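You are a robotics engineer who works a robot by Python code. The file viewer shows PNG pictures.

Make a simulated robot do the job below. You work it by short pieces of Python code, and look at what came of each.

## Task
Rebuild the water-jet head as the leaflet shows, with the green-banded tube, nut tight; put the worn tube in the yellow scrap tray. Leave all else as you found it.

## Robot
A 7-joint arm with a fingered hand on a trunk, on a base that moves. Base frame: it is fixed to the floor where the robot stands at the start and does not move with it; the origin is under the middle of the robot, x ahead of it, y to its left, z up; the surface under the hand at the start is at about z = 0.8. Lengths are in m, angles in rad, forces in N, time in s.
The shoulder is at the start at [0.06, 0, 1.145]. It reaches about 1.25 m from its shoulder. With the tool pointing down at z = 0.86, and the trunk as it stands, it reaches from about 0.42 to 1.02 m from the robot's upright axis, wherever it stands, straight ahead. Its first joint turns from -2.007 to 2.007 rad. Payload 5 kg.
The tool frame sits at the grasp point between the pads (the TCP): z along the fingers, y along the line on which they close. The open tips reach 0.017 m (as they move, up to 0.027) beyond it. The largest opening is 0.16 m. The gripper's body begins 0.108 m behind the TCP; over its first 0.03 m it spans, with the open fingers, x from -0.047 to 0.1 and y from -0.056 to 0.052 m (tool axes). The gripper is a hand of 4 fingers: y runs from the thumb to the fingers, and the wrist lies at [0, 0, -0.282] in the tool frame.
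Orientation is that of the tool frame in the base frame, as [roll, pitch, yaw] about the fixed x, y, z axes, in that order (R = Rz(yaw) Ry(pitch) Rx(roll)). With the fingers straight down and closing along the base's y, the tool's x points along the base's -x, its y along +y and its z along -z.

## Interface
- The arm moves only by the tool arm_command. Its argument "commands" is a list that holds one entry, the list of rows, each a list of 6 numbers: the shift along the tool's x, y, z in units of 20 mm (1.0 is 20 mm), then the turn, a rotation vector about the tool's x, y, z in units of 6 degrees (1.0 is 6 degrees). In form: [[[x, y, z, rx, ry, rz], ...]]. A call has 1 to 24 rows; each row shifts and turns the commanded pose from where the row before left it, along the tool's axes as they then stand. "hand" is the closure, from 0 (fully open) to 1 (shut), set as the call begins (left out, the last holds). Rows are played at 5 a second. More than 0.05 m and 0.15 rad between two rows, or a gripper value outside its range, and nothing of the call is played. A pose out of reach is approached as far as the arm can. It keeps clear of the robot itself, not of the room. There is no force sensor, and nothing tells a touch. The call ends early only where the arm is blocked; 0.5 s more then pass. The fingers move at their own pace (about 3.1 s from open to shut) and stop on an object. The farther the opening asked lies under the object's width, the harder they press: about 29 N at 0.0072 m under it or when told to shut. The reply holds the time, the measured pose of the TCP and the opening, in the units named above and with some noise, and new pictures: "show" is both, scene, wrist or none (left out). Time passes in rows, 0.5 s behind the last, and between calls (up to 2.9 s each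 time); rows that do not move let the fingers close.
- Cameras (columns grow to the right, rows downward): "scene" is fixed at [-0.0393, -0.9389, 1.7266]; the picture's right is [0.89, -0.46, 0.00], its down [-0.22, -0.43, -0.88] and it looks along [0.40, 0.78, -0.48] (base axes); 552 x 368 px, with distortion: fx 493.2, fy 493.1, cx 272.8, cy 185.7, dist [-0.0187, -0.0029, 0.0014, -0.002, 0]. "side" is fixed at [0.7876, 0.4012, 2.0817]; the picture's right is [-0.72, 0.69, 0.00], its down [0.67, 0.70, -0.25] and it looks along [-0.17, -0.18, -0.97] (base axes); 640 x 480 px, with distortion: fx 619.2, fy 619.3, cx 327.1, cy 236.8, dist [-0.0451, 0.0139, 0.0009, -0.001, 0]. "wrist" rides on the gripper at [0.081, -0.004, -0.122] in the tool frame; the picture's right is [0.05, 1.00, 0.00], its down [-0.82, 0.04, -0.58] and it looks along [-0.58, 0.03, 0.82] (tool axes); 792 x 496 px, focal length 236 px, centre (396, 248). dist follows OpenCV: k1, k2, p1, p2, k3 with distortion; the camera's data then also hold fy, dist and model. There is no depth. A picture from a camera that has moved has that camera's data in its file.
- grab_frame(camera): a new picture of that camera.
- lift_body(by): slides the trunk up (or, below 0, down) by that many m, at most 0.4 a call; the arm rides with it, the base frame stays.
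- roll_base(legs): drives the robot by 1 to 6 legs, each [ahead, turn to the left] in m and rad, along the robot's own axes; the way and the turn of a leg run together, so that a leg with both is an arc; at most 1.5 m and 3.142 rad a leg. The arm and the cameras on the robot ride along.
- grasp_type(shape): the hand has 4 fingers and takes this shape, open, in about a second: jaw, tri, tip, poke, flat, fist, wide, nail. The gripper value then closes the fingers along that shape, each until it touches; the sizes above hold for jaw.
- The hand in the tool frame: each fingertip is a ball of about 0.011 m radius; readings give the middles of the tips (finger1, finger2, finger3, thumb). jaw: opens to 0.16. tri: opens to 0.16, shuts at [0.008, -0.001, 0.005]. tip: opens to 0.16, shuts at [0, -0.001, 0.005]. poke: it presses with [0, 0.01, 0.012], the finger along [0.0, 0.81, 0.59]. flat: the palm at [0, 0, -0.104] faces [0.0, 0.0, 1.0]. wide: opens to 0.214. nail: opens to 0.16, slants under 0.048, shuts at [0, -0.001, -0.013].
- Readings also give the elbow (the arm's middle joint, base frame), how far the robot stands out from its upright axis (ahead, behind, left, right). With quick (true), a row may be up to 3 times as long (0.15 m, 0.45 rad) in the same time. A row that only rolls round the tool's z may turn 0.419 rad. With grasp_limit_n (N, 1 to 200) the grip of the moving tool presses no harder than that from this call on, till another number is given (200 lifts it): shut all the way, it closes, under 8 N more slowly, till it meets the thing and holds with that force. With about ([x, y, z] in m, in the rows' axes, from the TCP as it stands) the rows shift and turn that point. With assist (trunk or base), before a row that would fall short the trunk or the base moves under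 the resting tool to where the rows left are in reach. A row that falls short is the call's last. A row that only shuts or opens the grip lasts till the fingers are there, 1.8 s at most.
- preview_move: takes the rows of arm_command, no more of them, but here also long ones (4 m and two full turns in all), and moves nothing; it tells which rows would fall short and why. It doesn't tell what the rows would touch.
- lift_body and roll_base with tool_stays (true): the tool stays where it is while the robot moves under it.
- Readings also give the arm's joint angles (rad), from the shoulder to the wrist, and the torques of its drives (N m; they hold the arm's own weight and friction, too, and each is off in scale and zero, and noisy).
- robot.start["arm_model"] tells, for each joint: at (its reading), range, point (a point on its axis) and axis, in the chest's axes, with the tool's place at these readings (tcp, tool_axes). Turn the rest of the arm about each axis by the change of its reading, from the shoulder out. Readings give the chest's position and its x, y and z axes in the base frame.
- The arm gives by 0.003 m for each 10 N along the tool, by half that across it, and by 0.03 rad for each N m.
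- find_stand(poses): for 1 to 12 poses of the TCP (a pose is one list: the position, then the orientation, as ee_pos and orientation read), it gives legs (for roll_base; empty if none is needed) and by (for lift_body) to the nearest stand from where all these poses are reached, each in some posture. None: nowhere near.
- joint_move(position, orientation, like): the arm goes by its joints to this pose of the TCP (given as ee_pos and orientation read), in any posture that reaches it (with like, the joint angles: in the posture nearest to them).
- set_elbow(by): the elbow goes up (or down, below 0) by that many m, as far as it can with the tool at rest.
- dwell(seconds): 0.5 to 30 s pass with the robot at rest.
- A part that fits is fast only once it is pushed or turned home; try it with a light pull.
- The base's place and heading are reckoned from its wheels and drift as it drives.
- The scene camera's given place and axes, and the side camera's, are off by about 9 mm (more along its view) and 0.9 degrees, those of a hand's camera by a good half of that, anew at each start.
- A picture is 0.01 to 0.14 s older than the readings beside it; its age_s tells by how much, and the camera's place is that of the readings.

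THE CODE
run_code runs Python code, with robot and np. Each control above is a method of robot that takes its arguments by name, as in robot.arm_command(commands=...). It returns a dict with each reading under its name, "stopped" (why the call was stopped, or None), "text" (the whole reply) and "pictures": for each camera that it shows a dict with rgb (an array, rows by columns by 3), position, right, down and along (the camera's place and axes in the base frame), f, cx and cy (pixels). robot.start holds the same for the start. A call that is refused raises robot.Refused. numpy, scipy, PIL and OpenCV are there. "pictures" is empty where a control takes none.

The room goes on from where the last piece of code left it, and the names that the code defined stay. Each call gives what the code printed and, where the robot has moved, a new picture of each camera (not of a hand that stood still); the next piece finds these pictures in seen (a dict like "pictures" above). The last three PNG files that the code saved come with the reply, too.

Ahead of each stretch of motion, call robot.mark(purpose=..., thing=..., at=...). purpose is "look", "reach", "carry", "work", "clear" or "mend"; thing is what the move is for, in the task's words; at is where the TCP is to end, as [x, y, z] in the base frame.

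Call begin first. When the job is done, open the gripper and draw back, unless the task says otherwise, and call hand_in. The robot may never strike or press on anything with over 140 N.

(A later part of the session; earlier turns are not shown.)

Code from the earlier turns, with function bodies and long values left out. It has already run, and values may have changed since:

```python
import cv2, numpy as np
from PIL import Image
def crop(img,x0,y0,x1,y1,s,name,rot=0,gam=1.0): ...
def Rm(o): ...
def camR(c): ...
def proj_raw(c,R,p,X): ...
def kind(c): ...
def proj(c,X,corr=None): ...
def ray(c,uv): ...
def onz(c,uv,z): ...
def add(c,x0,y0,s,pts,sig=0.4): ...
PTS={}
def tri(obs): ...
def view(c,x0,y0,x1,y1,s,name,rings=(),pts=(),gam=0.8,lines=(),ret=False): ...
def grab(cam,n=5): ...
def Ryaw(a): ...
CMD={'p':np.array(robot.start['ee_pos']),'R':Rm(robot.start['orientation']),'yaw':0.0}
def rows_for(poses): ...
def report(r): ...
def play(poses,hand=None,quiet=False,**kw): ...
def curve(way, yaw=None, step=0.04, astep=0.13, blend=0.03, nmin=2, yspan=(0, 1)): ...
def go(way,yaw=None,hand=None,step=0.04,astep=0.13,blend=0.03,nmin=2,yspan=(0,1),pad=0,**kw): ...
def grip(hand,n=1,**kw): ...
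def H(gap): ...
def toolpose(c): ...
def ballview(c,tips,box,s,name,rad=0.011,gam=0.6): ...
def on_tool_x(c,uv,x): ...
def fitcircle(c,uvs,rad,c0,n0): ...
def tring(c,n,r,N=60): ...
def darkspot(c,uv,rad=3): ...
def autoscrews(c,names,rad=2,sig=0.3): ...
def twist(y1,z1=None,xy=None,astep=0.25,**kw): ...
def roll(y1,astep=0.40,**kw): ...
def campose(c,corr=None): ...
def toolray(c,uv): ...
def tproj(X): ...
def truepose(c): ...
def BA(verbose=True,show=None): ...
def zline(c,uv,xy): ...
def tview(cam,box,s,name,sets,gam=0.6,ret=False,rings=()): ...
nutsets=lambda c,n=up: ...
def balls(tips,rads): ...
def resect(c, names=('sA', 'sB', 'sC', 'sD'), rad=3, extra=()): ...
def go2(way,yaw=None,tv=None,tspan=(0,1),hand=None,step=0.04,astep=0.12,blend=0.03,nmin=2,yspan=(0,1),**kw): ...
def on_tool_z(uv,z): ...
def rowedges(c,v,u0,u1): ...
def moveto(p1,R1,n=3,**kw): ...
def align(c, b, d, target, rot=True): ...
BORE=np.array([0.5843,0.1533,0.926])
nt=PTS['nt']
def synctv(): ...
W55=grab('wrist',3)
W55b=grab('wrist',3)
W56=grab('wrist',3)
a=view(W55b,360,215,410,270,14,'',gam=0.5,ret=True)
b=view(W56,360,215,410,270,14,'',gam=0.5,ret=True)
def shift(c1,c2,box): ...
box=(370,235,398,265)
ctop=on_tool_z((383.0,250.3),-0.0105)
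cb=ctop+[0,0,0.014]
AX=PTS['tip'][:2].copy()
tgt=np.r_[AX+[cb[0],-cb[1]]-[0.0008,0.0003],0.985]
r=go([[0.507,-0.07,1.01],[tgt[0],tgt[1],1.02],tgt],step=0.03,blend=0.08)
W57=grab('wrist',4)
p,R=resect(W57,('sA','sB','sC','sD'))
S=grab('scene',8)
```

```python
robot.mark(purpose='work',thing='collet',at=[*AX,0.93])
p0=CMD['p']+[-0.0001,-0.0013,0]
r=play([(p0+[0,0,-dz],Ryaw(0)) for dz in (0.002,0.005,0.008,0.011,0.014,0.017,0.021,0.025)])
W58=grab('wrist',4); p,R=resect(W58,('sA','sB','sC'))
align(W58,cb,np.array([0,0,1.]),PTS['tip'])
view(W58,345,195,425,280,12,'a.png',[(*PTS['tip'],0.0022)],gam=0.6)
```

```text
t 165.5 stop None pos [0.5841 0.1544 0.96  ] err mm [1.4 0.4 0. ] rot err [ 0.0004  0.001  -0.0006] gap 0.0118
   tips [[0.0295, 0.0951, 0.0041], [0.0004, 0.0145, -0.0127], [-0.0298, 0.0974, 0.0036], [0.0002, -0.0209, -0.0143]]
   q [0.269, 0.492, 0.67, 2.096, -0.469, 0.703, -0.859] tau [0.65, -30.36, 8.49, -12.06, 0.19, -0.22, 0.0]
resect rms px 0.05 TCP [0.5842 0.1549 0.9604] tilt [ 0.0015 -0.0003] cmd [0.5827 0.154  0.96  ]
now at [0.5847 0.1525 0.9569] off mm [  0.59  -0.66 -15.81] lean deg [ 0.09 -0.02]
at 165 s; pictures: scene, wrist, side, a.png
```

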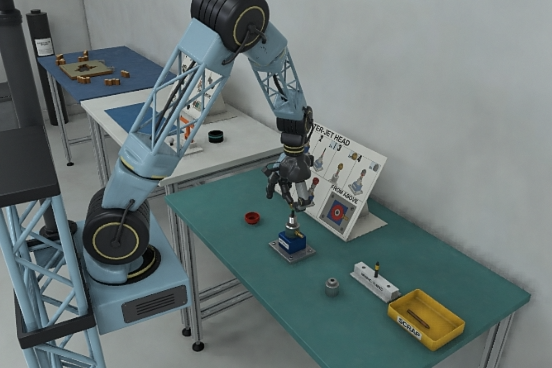

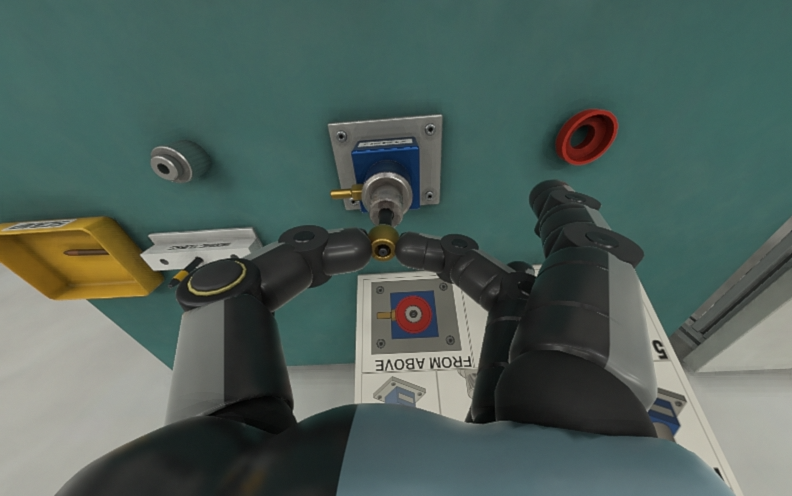

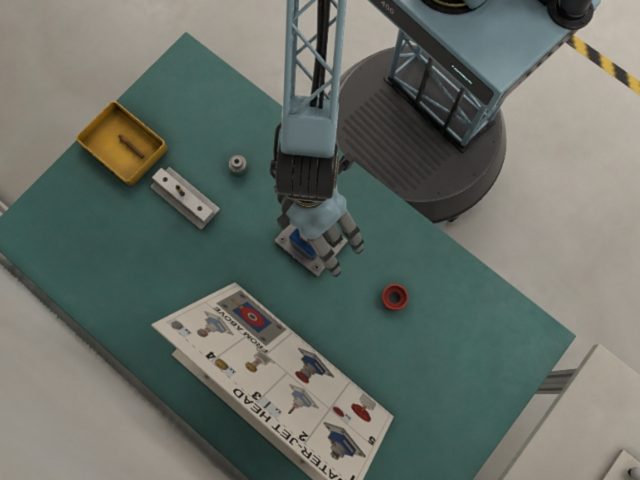

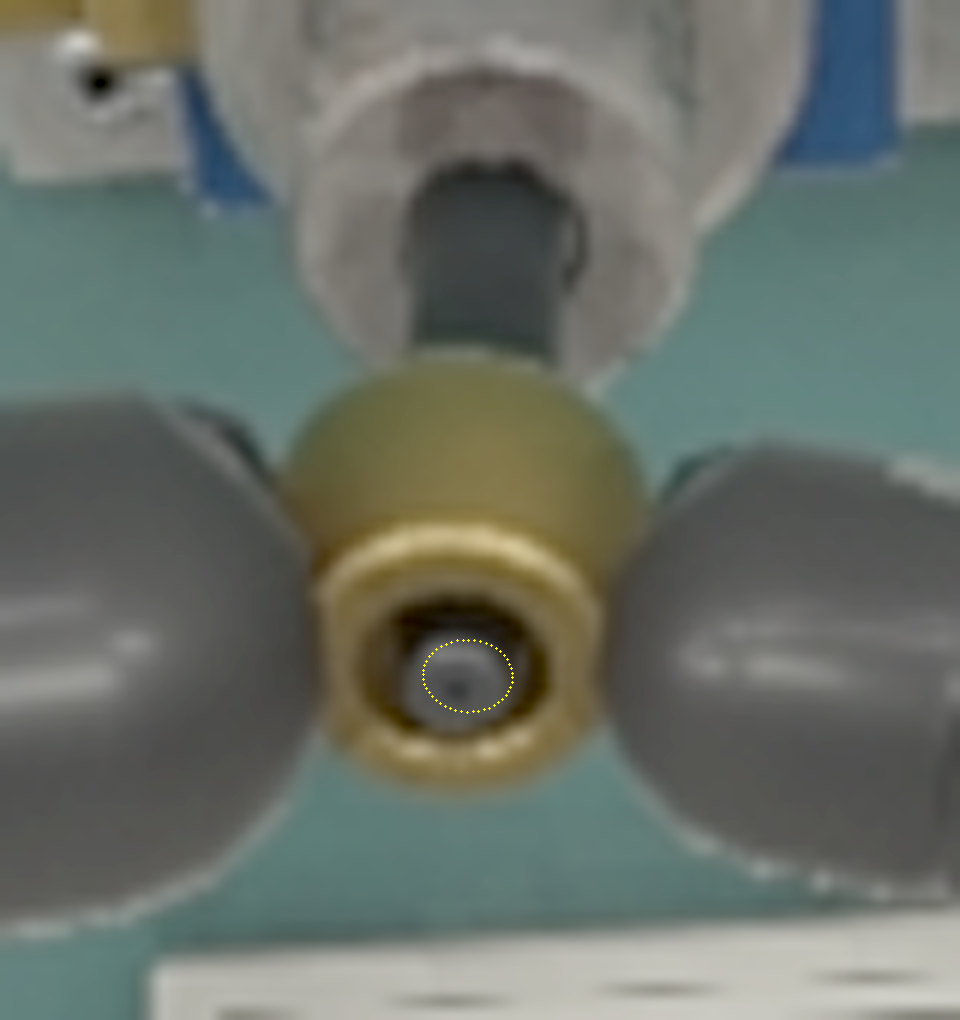

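```python
r=go([np.r_[(CMD['p']+[-0.0005,0.0006,0])[:2],0.9285]],step=0.007)
W59=grab('wrist',4); p,R=resect(W59,('sA','sB','sC'))
align(W59,cb,np.array([0,0,1.]),BORE)
crings=[(*AX,0.926,0.012),(*AX,0.940,0.0083),(*PTS['tip'],0.0022)]
view(W59,345,195,425,300,10,'a.png',crings,gam=0.6)
```

```text
t 167.0 stop None pos [0.5824 0.1561 0.9302] err mm [0.2 1.5 1.7] rot err [ 0.0016 -0.001  -0.0006] gap 0.0119
   tips [[0.0295, 0.0951, 0.0041], [0.0004, 0.0145, -0.0127], [-0.0298, 0.0974, 0.0036], [0.0002, -0.0209, -0.0143]]
   q [0.23, 0.536, 0.627, 2.112, -0.517, 0.648, -0.817] tau [0.37, -28.97, 6.89, -10.79, -0.1, -0.39, -0.05]
resect rms px 0.12 TCP [0.5825 0.155  0.9301] tilt [0.0006 0.0012] cmd [0.5822 0.1546 0.9285]
now at [0.583  0.1527 0.9266] off mm [-1.29 -0.61  0.59] lean deg [0.04 0.07]
at 167 s; pictures: scene, wrist, side, a.png
```

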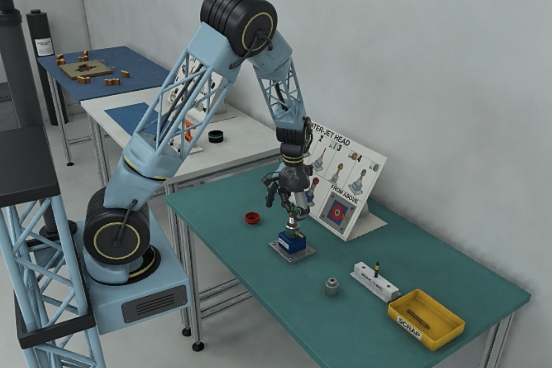

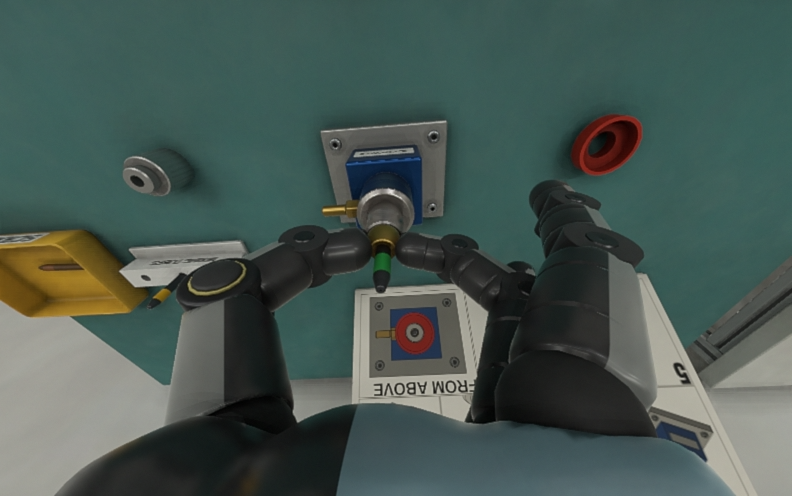

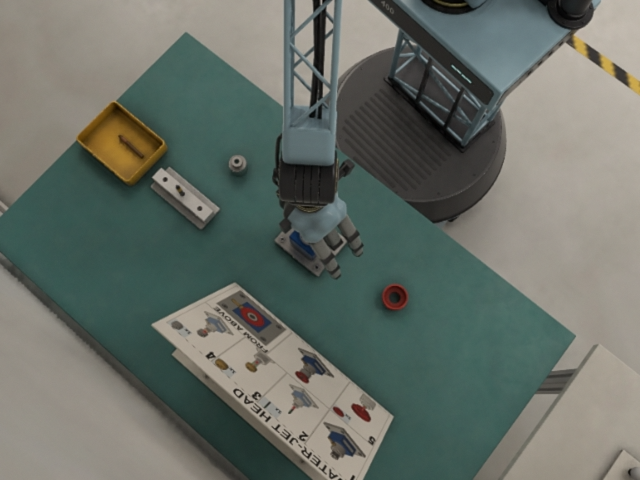

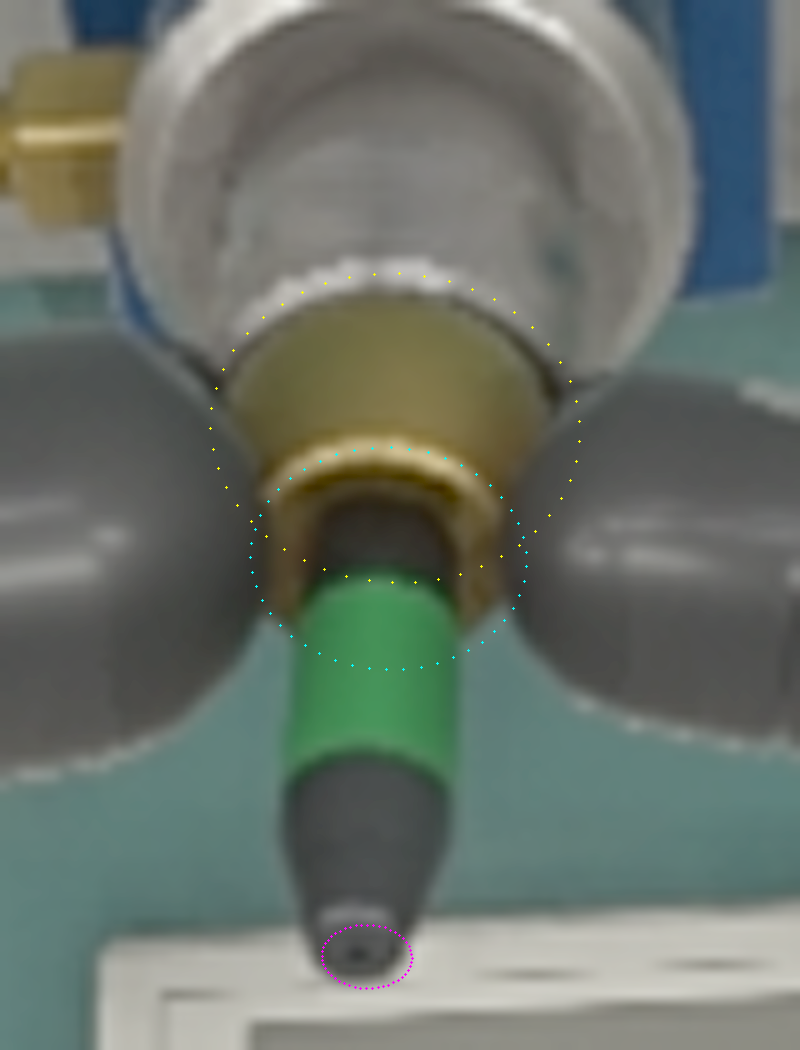

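```python
robot.mark(purpose='clear',thing='collet',at=[*AX,1.0])
r=grip(H(0.034),1)
W60=grab('wrist',3); p,R=resect(W60,('sA','sB','sC'))
view(W60,345,195,425,300,10,'a.png',crings,gam=0.6)
robot.mark(purpose='reach',thing='nut',at=[nt[0],nt[1],0.823])
p0=CMD['p'].copy()
r=go([[p0[0],p0[1],1.03],[nt[0]-0.0008,nt[1]-0.0005,1.0],[nt[0]-0.0008,nt[1]-0.0005,0.875]],blend=0.05)
r=robot.grasp_type(shape='tip'); report(r)
W61=grab('wrist',4)
view(W61,340,170,440,270,9,'b.png',[(*nt,0.011),(*nt,0.0052)],gam=0.6)
S=grab('scene',8); view(S,272,190,315,245,18,'c.png',crings)
```

```text
t 168.7 stop None pos [0.5833 0.156  0.9285] err mm [1.1 1.4 0. ] rot err [ 0.0016 -0.001  -0.0006] gap 0.0347
   tips [[0.0299, 0.1234, -0.0128], [-0.0005, 0.0272, -0.0122], [-0.0294, 0.1242, -0.0143], [-0.0003, -0.0297, -0.0135]]
   q [0.229, 0.538, 0.625, 2.112, -0.518, 0.646, -0.817] tau [0.53, -30.93, 8.58, -10.97, 0.16, -0.22, -0.02]
resect rms px 0.09 TCP [0.5826 0.1552 0.9287] tilt [0.0037 0.001 ] cmd [0.5822 0.1546 0.9285]
t 171.7 stop None pos [ 0.584  -0.0722  0.8752] err mm [-0.7  1.7  0.2] rot err [ 0.0016  0.001  -0.0006] gap 0.0347
   tips [[0.0302, 0.1222, -0.0132], [-0.0005, 0.0272, -0.0122], [-0.0303, 0.1219, -0.0123], [-0.0003, -0.0297, -0.0135]]
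   q [0.578, 0.595, 0.524, 2.159, -0.585, 0.529, -1.18] tau [0.33, -32.59, 7.64, -9.28, 0.16, -0.19, -0.03]
t 172.6 stop None pos [ 0.5839 -0.0722  0.8755] err mm [-0.8  1.7  0.5] rot err [ 0.0016 -0.001  -0.0006] gap 0.1584
   tips [[0.0302, 0.1222, -0.0132], [0.0, 0.0888, 0.007], [-0.0293, 0.1214, -0.0112], [0.0007, -0.0894, 0.0047]]
   q [0.576, 0.595, 0.524, 2.161, -0.586, 0.527, -1.18] tau [0.58, -32.56, 8.05, -9.55, 0.19, -0.12, -0.02]
at 173 s; pictures: scene, wrist, side, a.png, b.png, c.png
```

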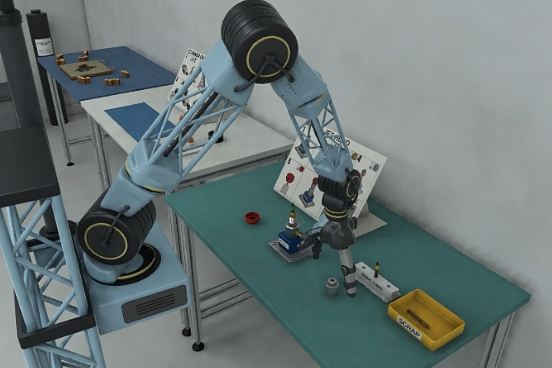

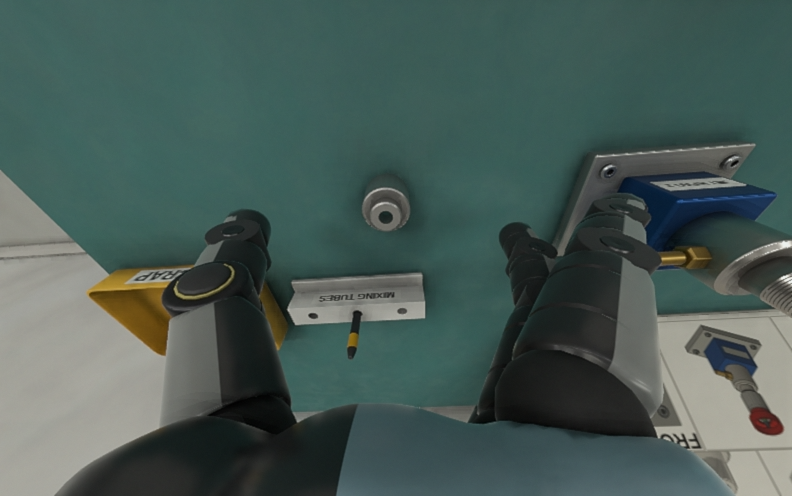

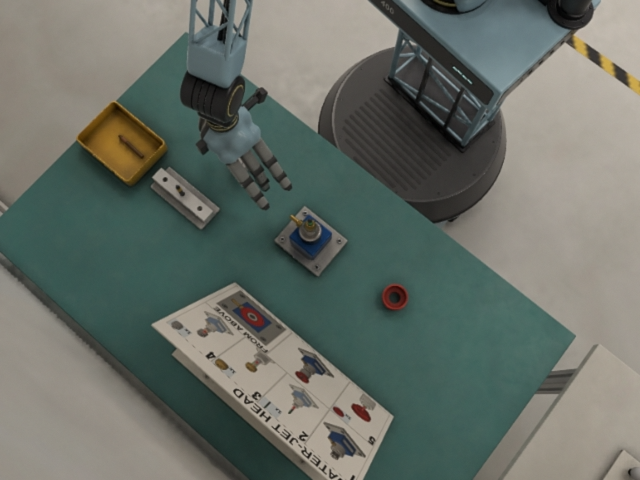

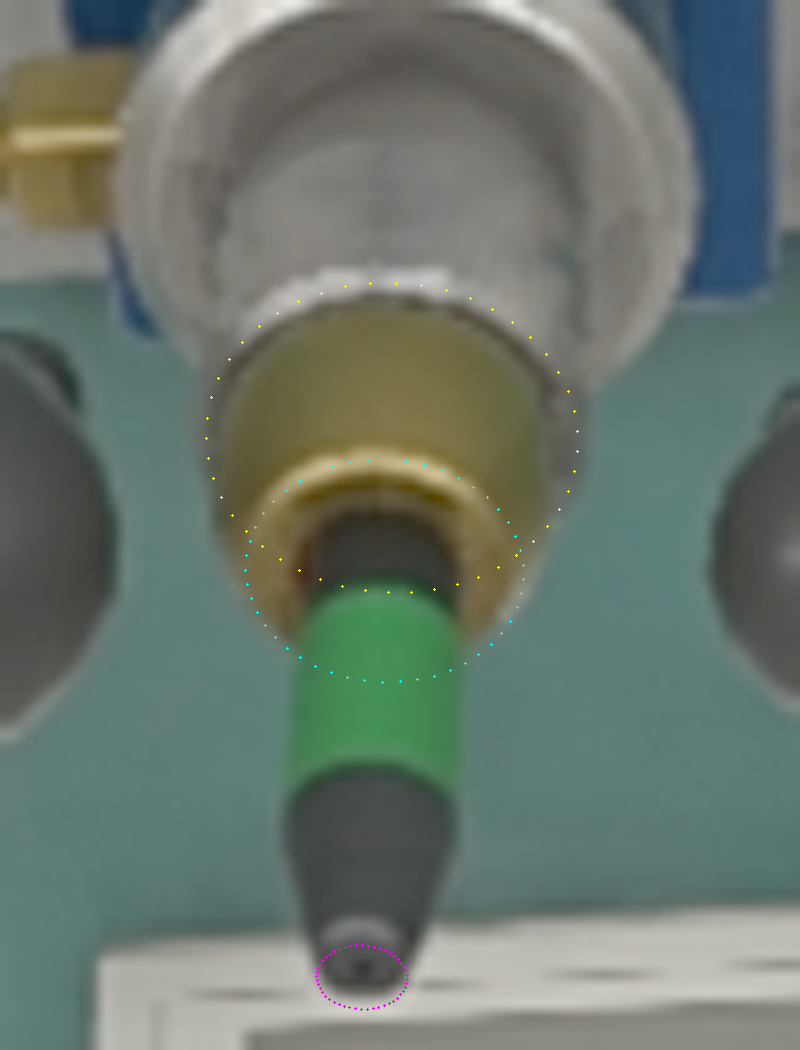

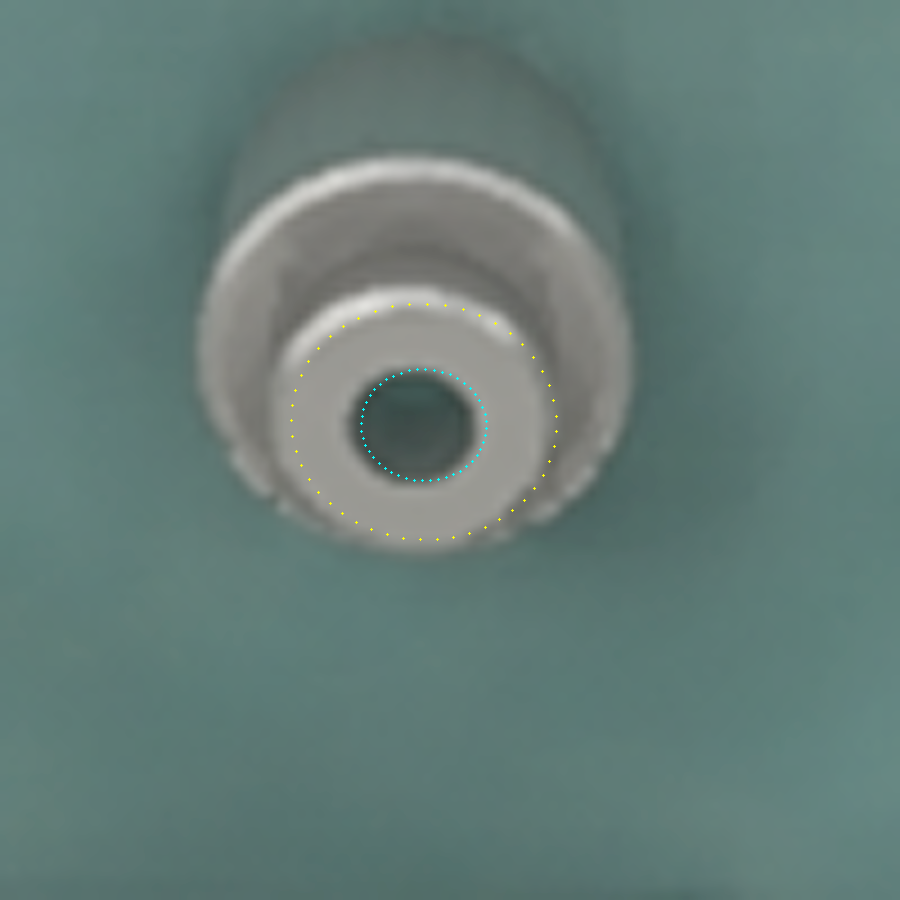

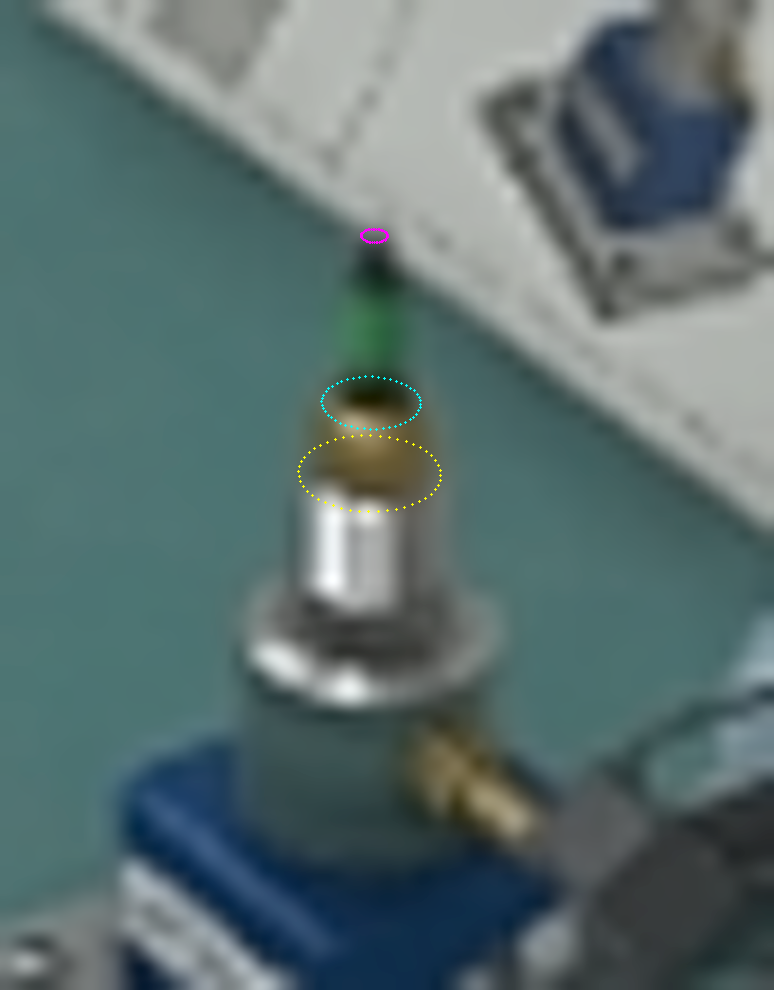

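```python
p,R=truepose(W61); q=on_tool_z((385.8,217.4),p[2]-nt[2]); print(p,q)
d=R@(q-[0.0002,0.0,q[2]]); d[2]=0
r=go([np.r_[(CMD['p']+d)[:2],0.8225]],hand=H(0.058),nmin=9,grasp_limit_n=200)
W62=grab('wrist',3); p,R=truepose(W62); print(p,tproj(np.array([0,0,p[2]-nt[2]])))
view(W62,340,185,440,285,9,'a.png',gam=0.6)
```

```text
[ 0.58440128 -0.07262227  0.87583747] [-0.00113574 -0.00181835  0.03223816]
t 174.9 stop None pos [ 0.5859 -0.0761  0.8234] err mm [-0.2 -0.3  0.9] rot err [ 0.0016 -0.001  -0.0006] gap 0.0533
   tips [[0.029, 0.1205, -0.0097], [-0.0006, 0.0303, 0.0052], [-0.03, 0.1215, -0.0127], [0.0001, -0.043, 0.0037]]
   q [0.506, 0.681, 0.429, 2.154, -0.663, 0.438, -1.119] tau [-0.02, -33.86, 7.23, -8.37, 0.1, -0.32, 0.03]
[ 0.58543998 -0.07554033  0.82328875] [[386.55385639 259.98386376]]
at 175 s; pictures: scene, wrist, side, a.png
```

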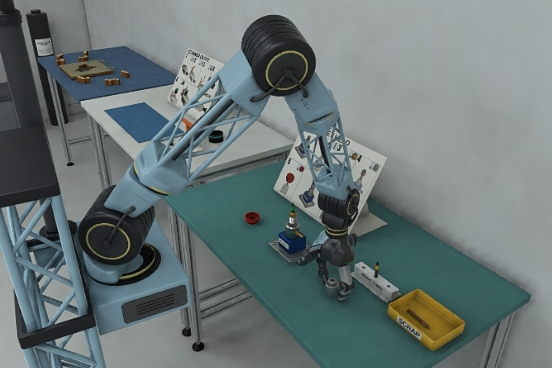

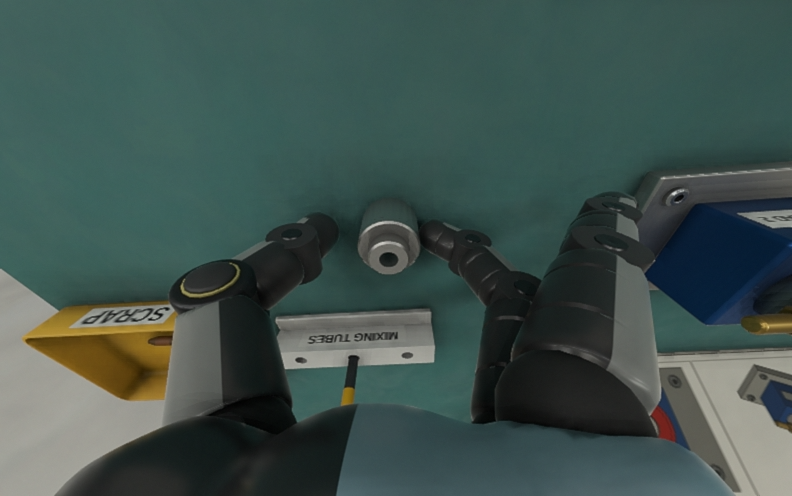

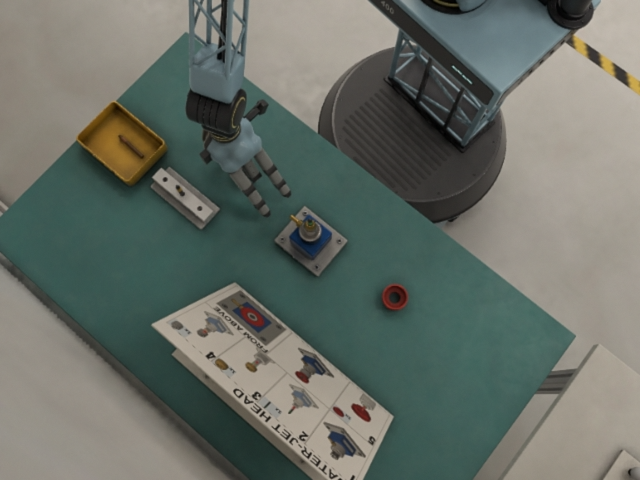

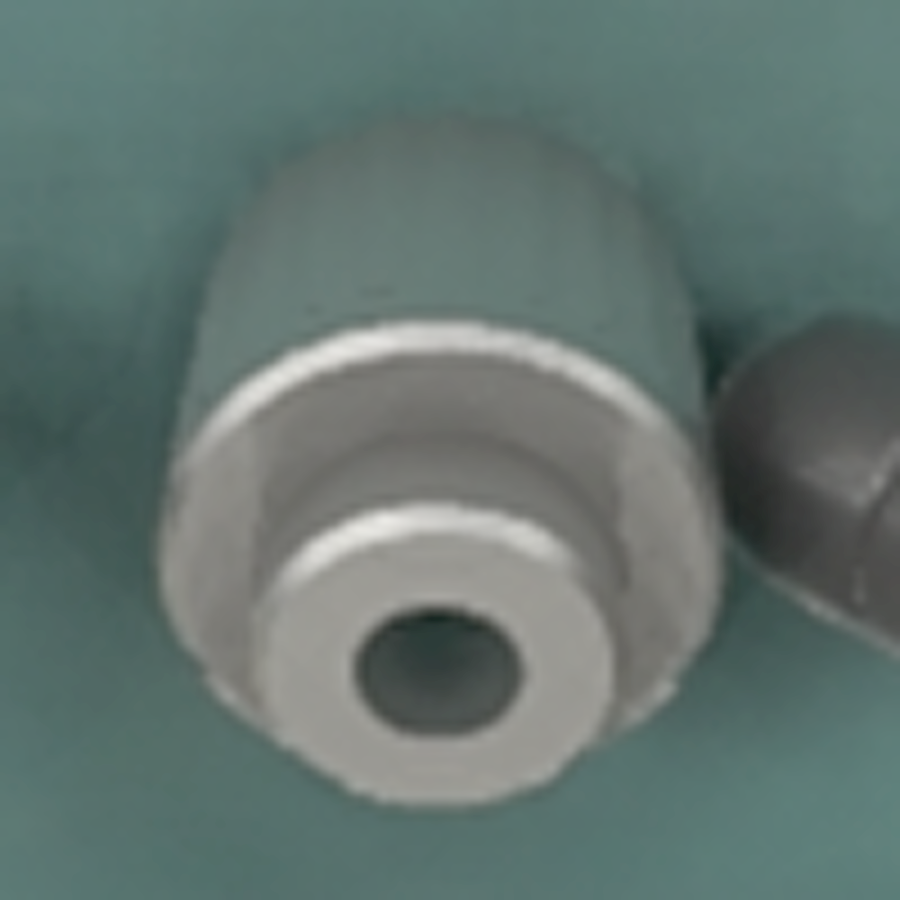

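```python
r=play([(CMD['p']+[0,0.0010,0],Ryaw(0))]*2)
r=grip(1.0,1)
W63=grab('wrist',3)
robot.mark(purpose='carry',thing='nut',at=[*AX,0.94])
r=go([CMD['p']+[0,0,0.03]],step=0.012)
W64=grab('wrist',3)
a=view(W63,340,185,440,285,8,'',gam=0.6,ret=True); b=view(W64,340,185,440,285,8,'',gam=0.6,ret=True)
Image.fromarray(np.hstack([a,b])).save('a.png')
```

```text
t 175.8 stop None pos [ 0.5866 -0.0742  0.8228] err mm [0.5 0.6 0.3] rot err [ 0.0016 -0.001  -0.0006] gap 0.0586
   tips [[0.0304, 0.1158, -0.0064], [-0.0001, 0.0392, 0.0057], [-0.0295, 0.1242, -0.0152], [-0.0003, -0.0417, 0.004]]
   q [0.503, 0.682, 0.429, 2.152, -0.663, 0.438, -1.117] tau [1.14, -34.59, 7.78, -7.99, 0.16, -0.3, -0.05]
t 177.7 stop None pos [ 0.5866 -0.0742  0.8223] err mm [ 0.5  0.6 -0.2] rot err [ 0.0016 -0.001  -0.0006] gap 0.033
   tips [[0.0302, 0.1101, -0.0043], [0.0005, 0.0252, 0.0059], [-0.0301, 0.112, -0.0046], [0.0, -0.0276, 0.0027]]
   q [0.503, 0.682, 0.428, 2.152, -0.663, 0.436, -1.115] tau [0.38, -35.31, 7.75, -8.34, 0.18, -0.17, 0.01]
t 178.9 stop None pos [ 0.5856 -0.0738  0.8532] err mm [-0.5  1.   0.7] rot err [ 0.0016 -0.001  -0.0006] gap 0.033
   tips [[0.0295, 0.0943, 0.0049], [0.0005, 0.0252, 0.0059], [-0.0302, 0.0947, 0.0052], [0.0, -0.0276, 0.0027]]
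   q [0.546, 0.632, 0.48, 2.157, -0.618, 0.489, -1.155] tau [1.11, -34.58, 8.31, -9.5, 0.25, -0.12, -0.04]
at 179 s; pictures: scene, wrist, side, a.png
```

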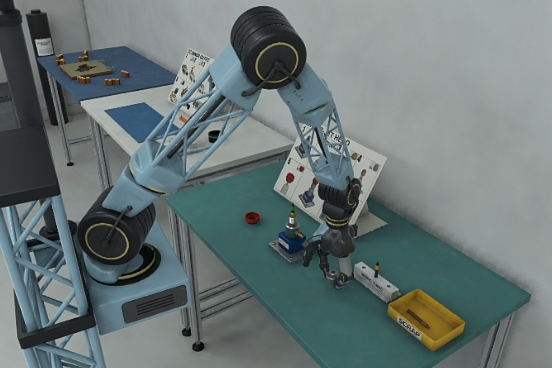

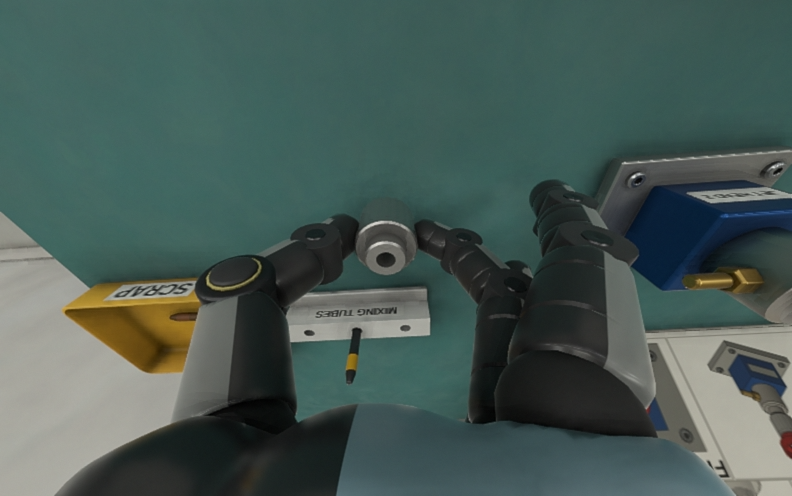

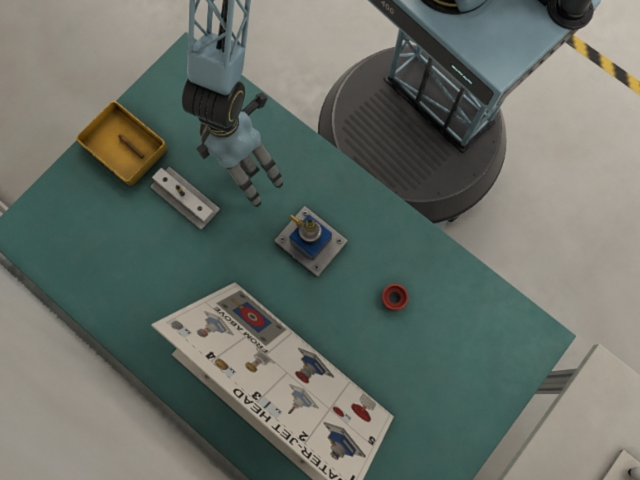

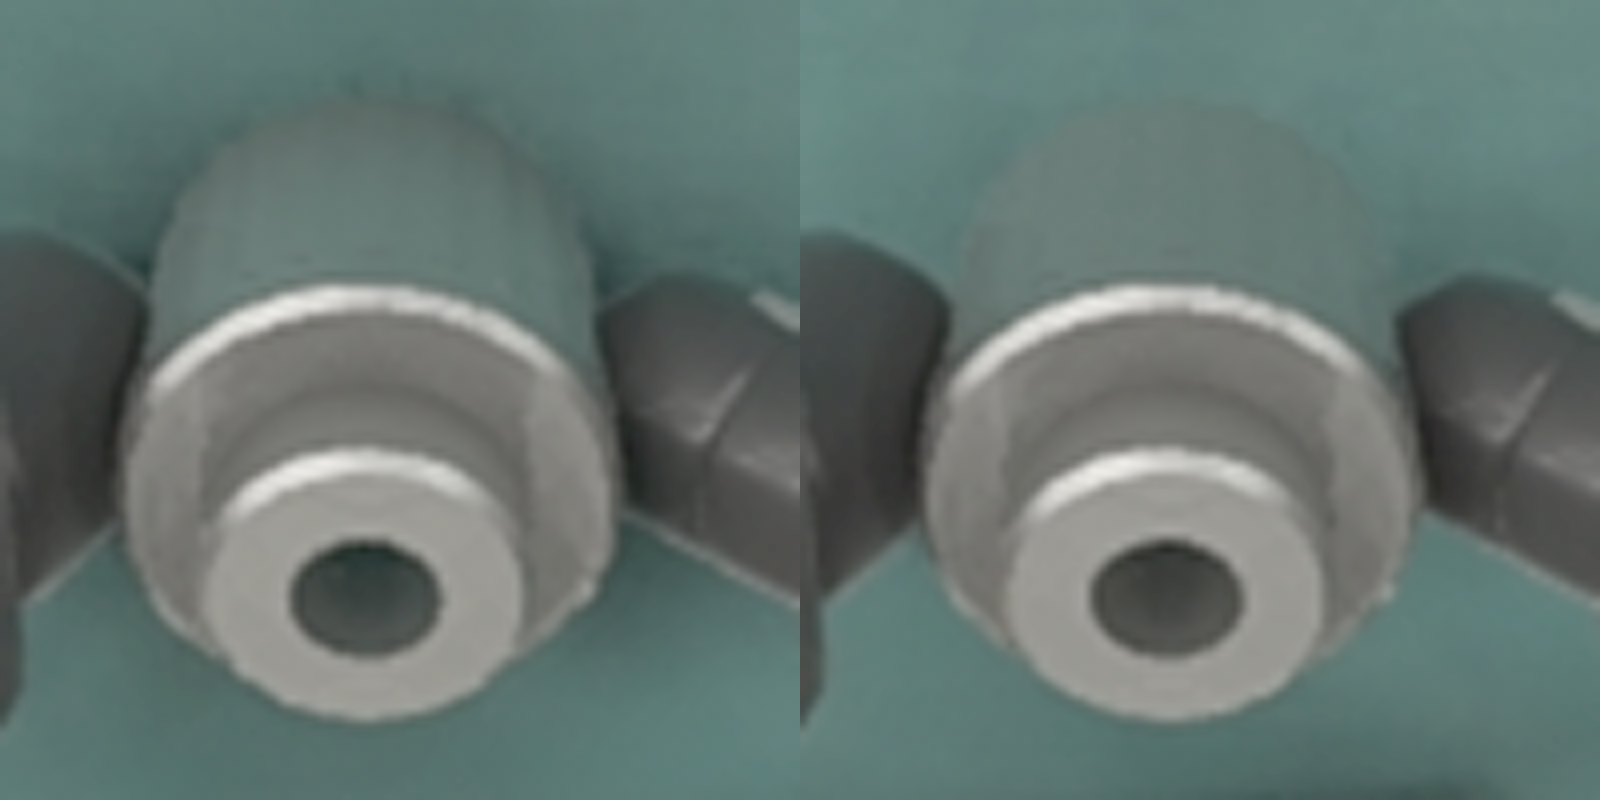

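```python
S=grab('scene',4); D=grab('side',4)
view(S,150,60,450,330,3,'s.png')
view(D,200,100,560,420,2.6,'d.png')
view(W64,196,60,596,440,2.4,'w.png',gam=0.7)
```

```text
at 179 s; pictures: s.png, d.png, w.png
```

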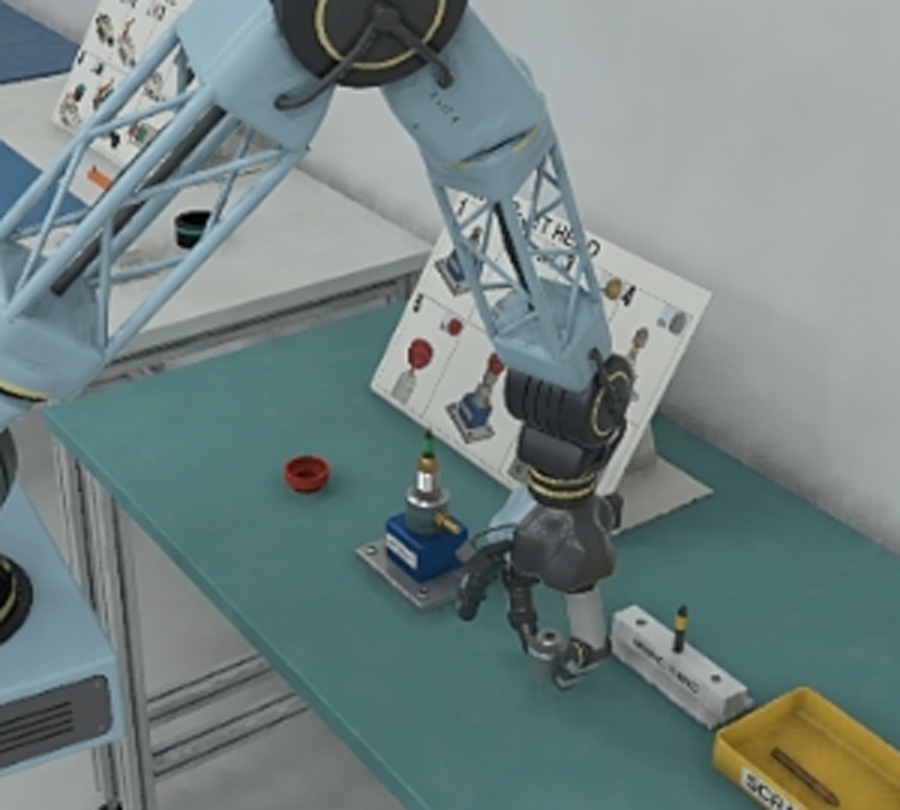

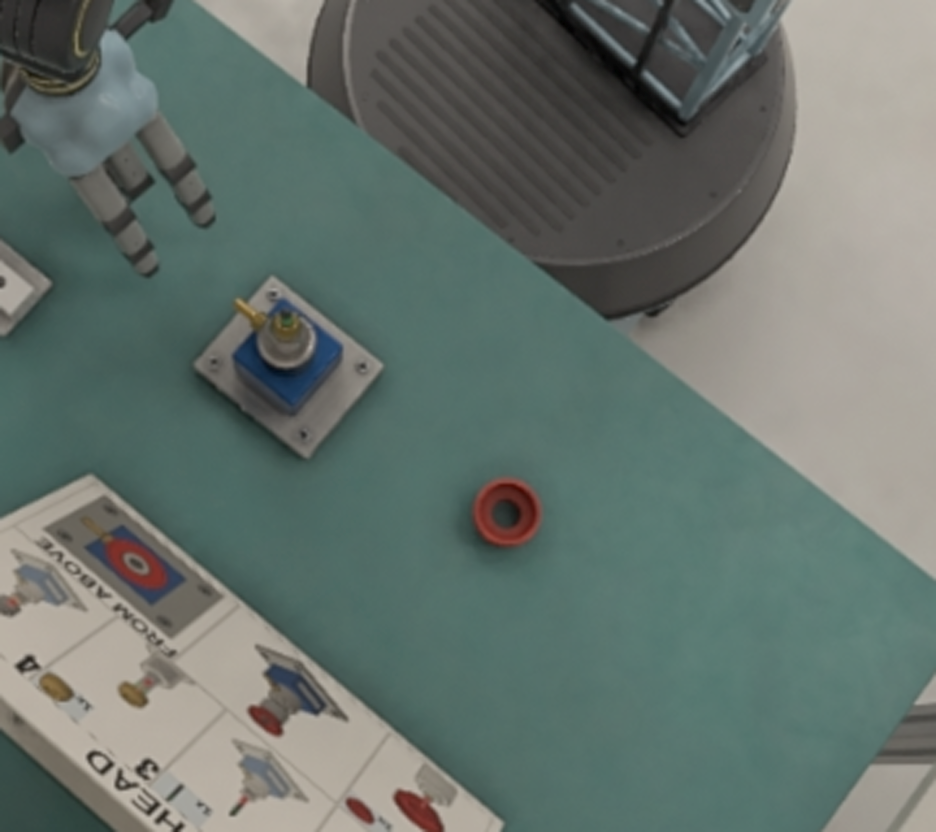

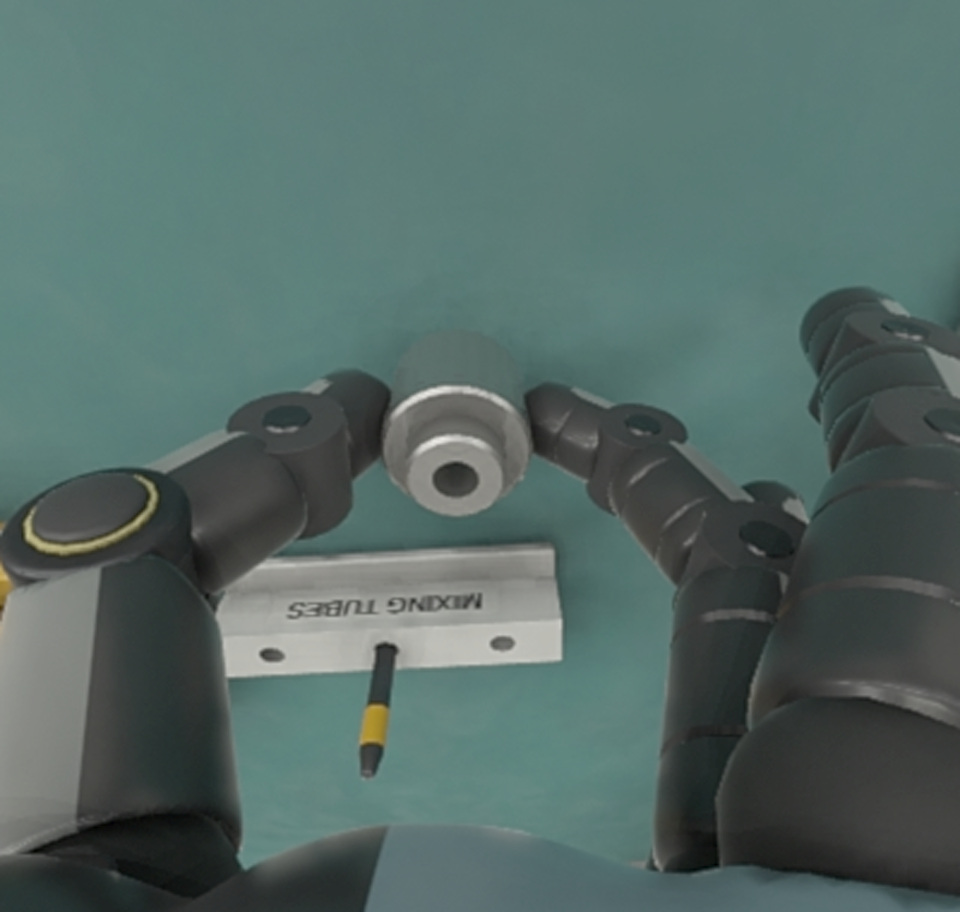

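```python
robot.mark(purpose='carry',thing='nut onto the head',at=[0.5841,0.1532,0.94])
r=go([(0.586,-0.065,0.99),(0.5845,0.10,1.025),(0.5838,0.1528,1.006)],yaw=2.4,step=0.04,astep=0.19,blend=0.06,yspan=(0.05,0.95),quick=True)
W65=grab('wrist',6); resect(W65,('sD','sC','sA'))
view(W65,246,100,546,400,3.2,'w.png',gam=0.7,pts=[PTS[k] for k in ('sA','sB','sC','sD','tip')])
print(shift(W64,W65,(362,235,410,278)))
```

```text
t 182.8 stop None pos [0.5839 0.1537 1.0067] err mm [0.1 0.9 0.7] rot err [ 0.0009  0.0019 -0.0084] gap 0.0331
   tips [[0.0295, 0.0943, 0.0049], [0.0005, 0.0252, 0.0059], [-0.0301, 0.0941, 0.0049], [0.0, -0.0276, 0.0027]]
   q [0.688, 0.764, 1.306, 2.07, -0.881, 1.042, -2.892] tau [1.31, -29.0, 19.21, -11.06, 0.19, -0.12, 0.0]
resect rms px 0.08 TCP [0.5838 0.1552 1.0063] tilt [-0.0036  0.0024] cmd [0.5838 0.1528 1.006 ]
(array([0.07, 0.17], dtype=float32), 0.985)
at 183 s; pictures: scene, wrist, side, w.png
```

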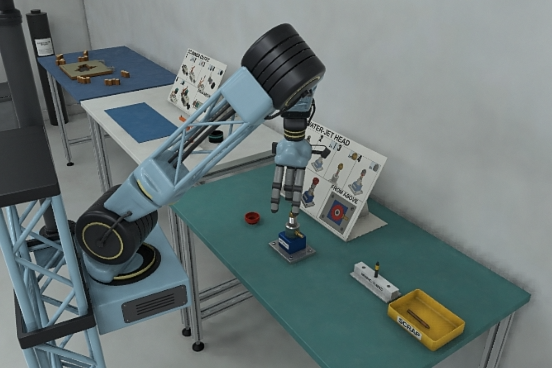

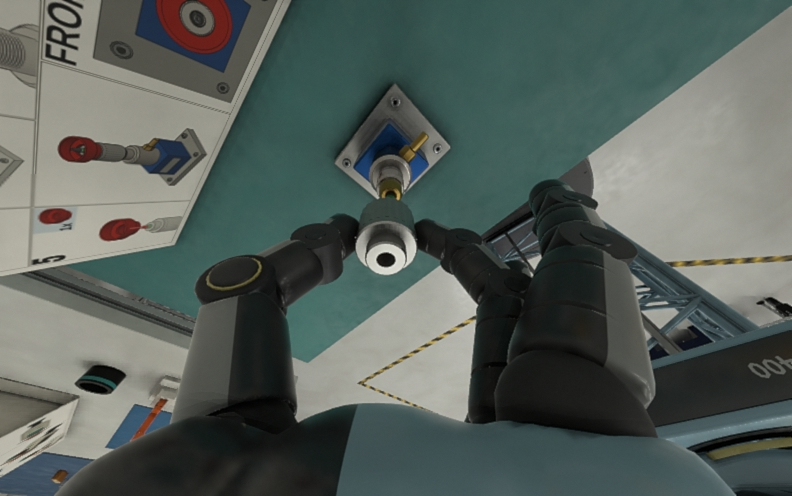

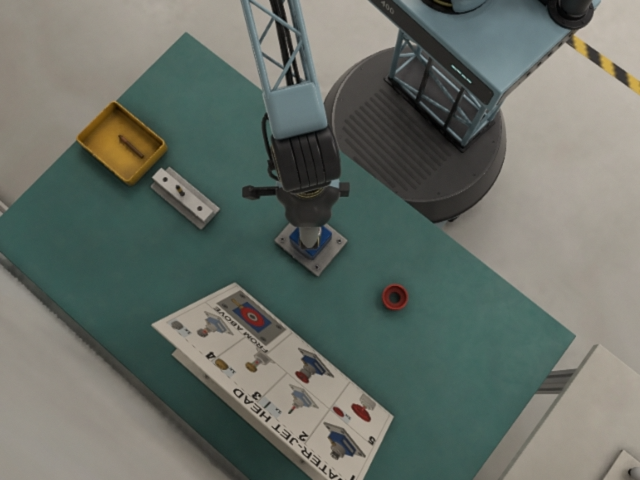

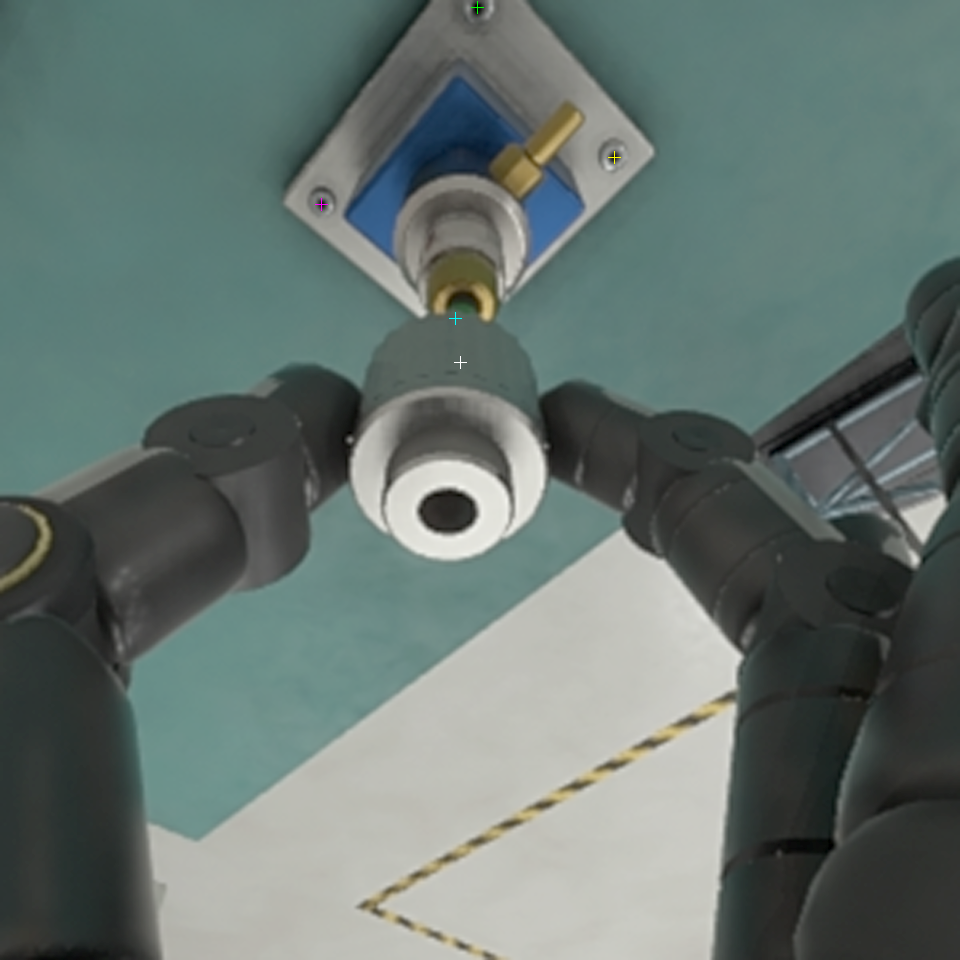

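```python
n=np.array([0,0,-1.]); top=np.array([0.0001,-0.0003,-0.0205])
tview(W65,np.array([346,185,426,285]),10,'w.png',[tring(top,n,0.0052),tring(top,n,0.0113),tring(top+[0,0,0.009],n,0.018),tring(top+[0,0,0.044],n,0.018),tring(top+[0,0,0.009],n,0.0113)],gam=0.8)
print(align(W65,top+[0,0,0.03],np.array([0,0,1.]),np.r_[AX,0.9968]))
S=grab('scene',8)
view(S,265,180,325,260,12,'s.png',pts=[PTS['tip'],BORE])
```

```text
now at [0.5841 0.1553 0.9968] off mm [-0.03  2.13 -0.01] lean deg [-0.2   0.14]
(array([0.58379441, 0.15069224, 1.00600709]), array([[ 7.37386149e-01, -6.75462062e-01,  3.55951433e-03],
       [-6.75458061e-01, -7.37394472e-01, -2.40818763e-03],
       [ 4.25140558e-03, -6.28538445e-04, -9.99990765e-01]]))
at 183 s; pictures: w.png, s.png
```

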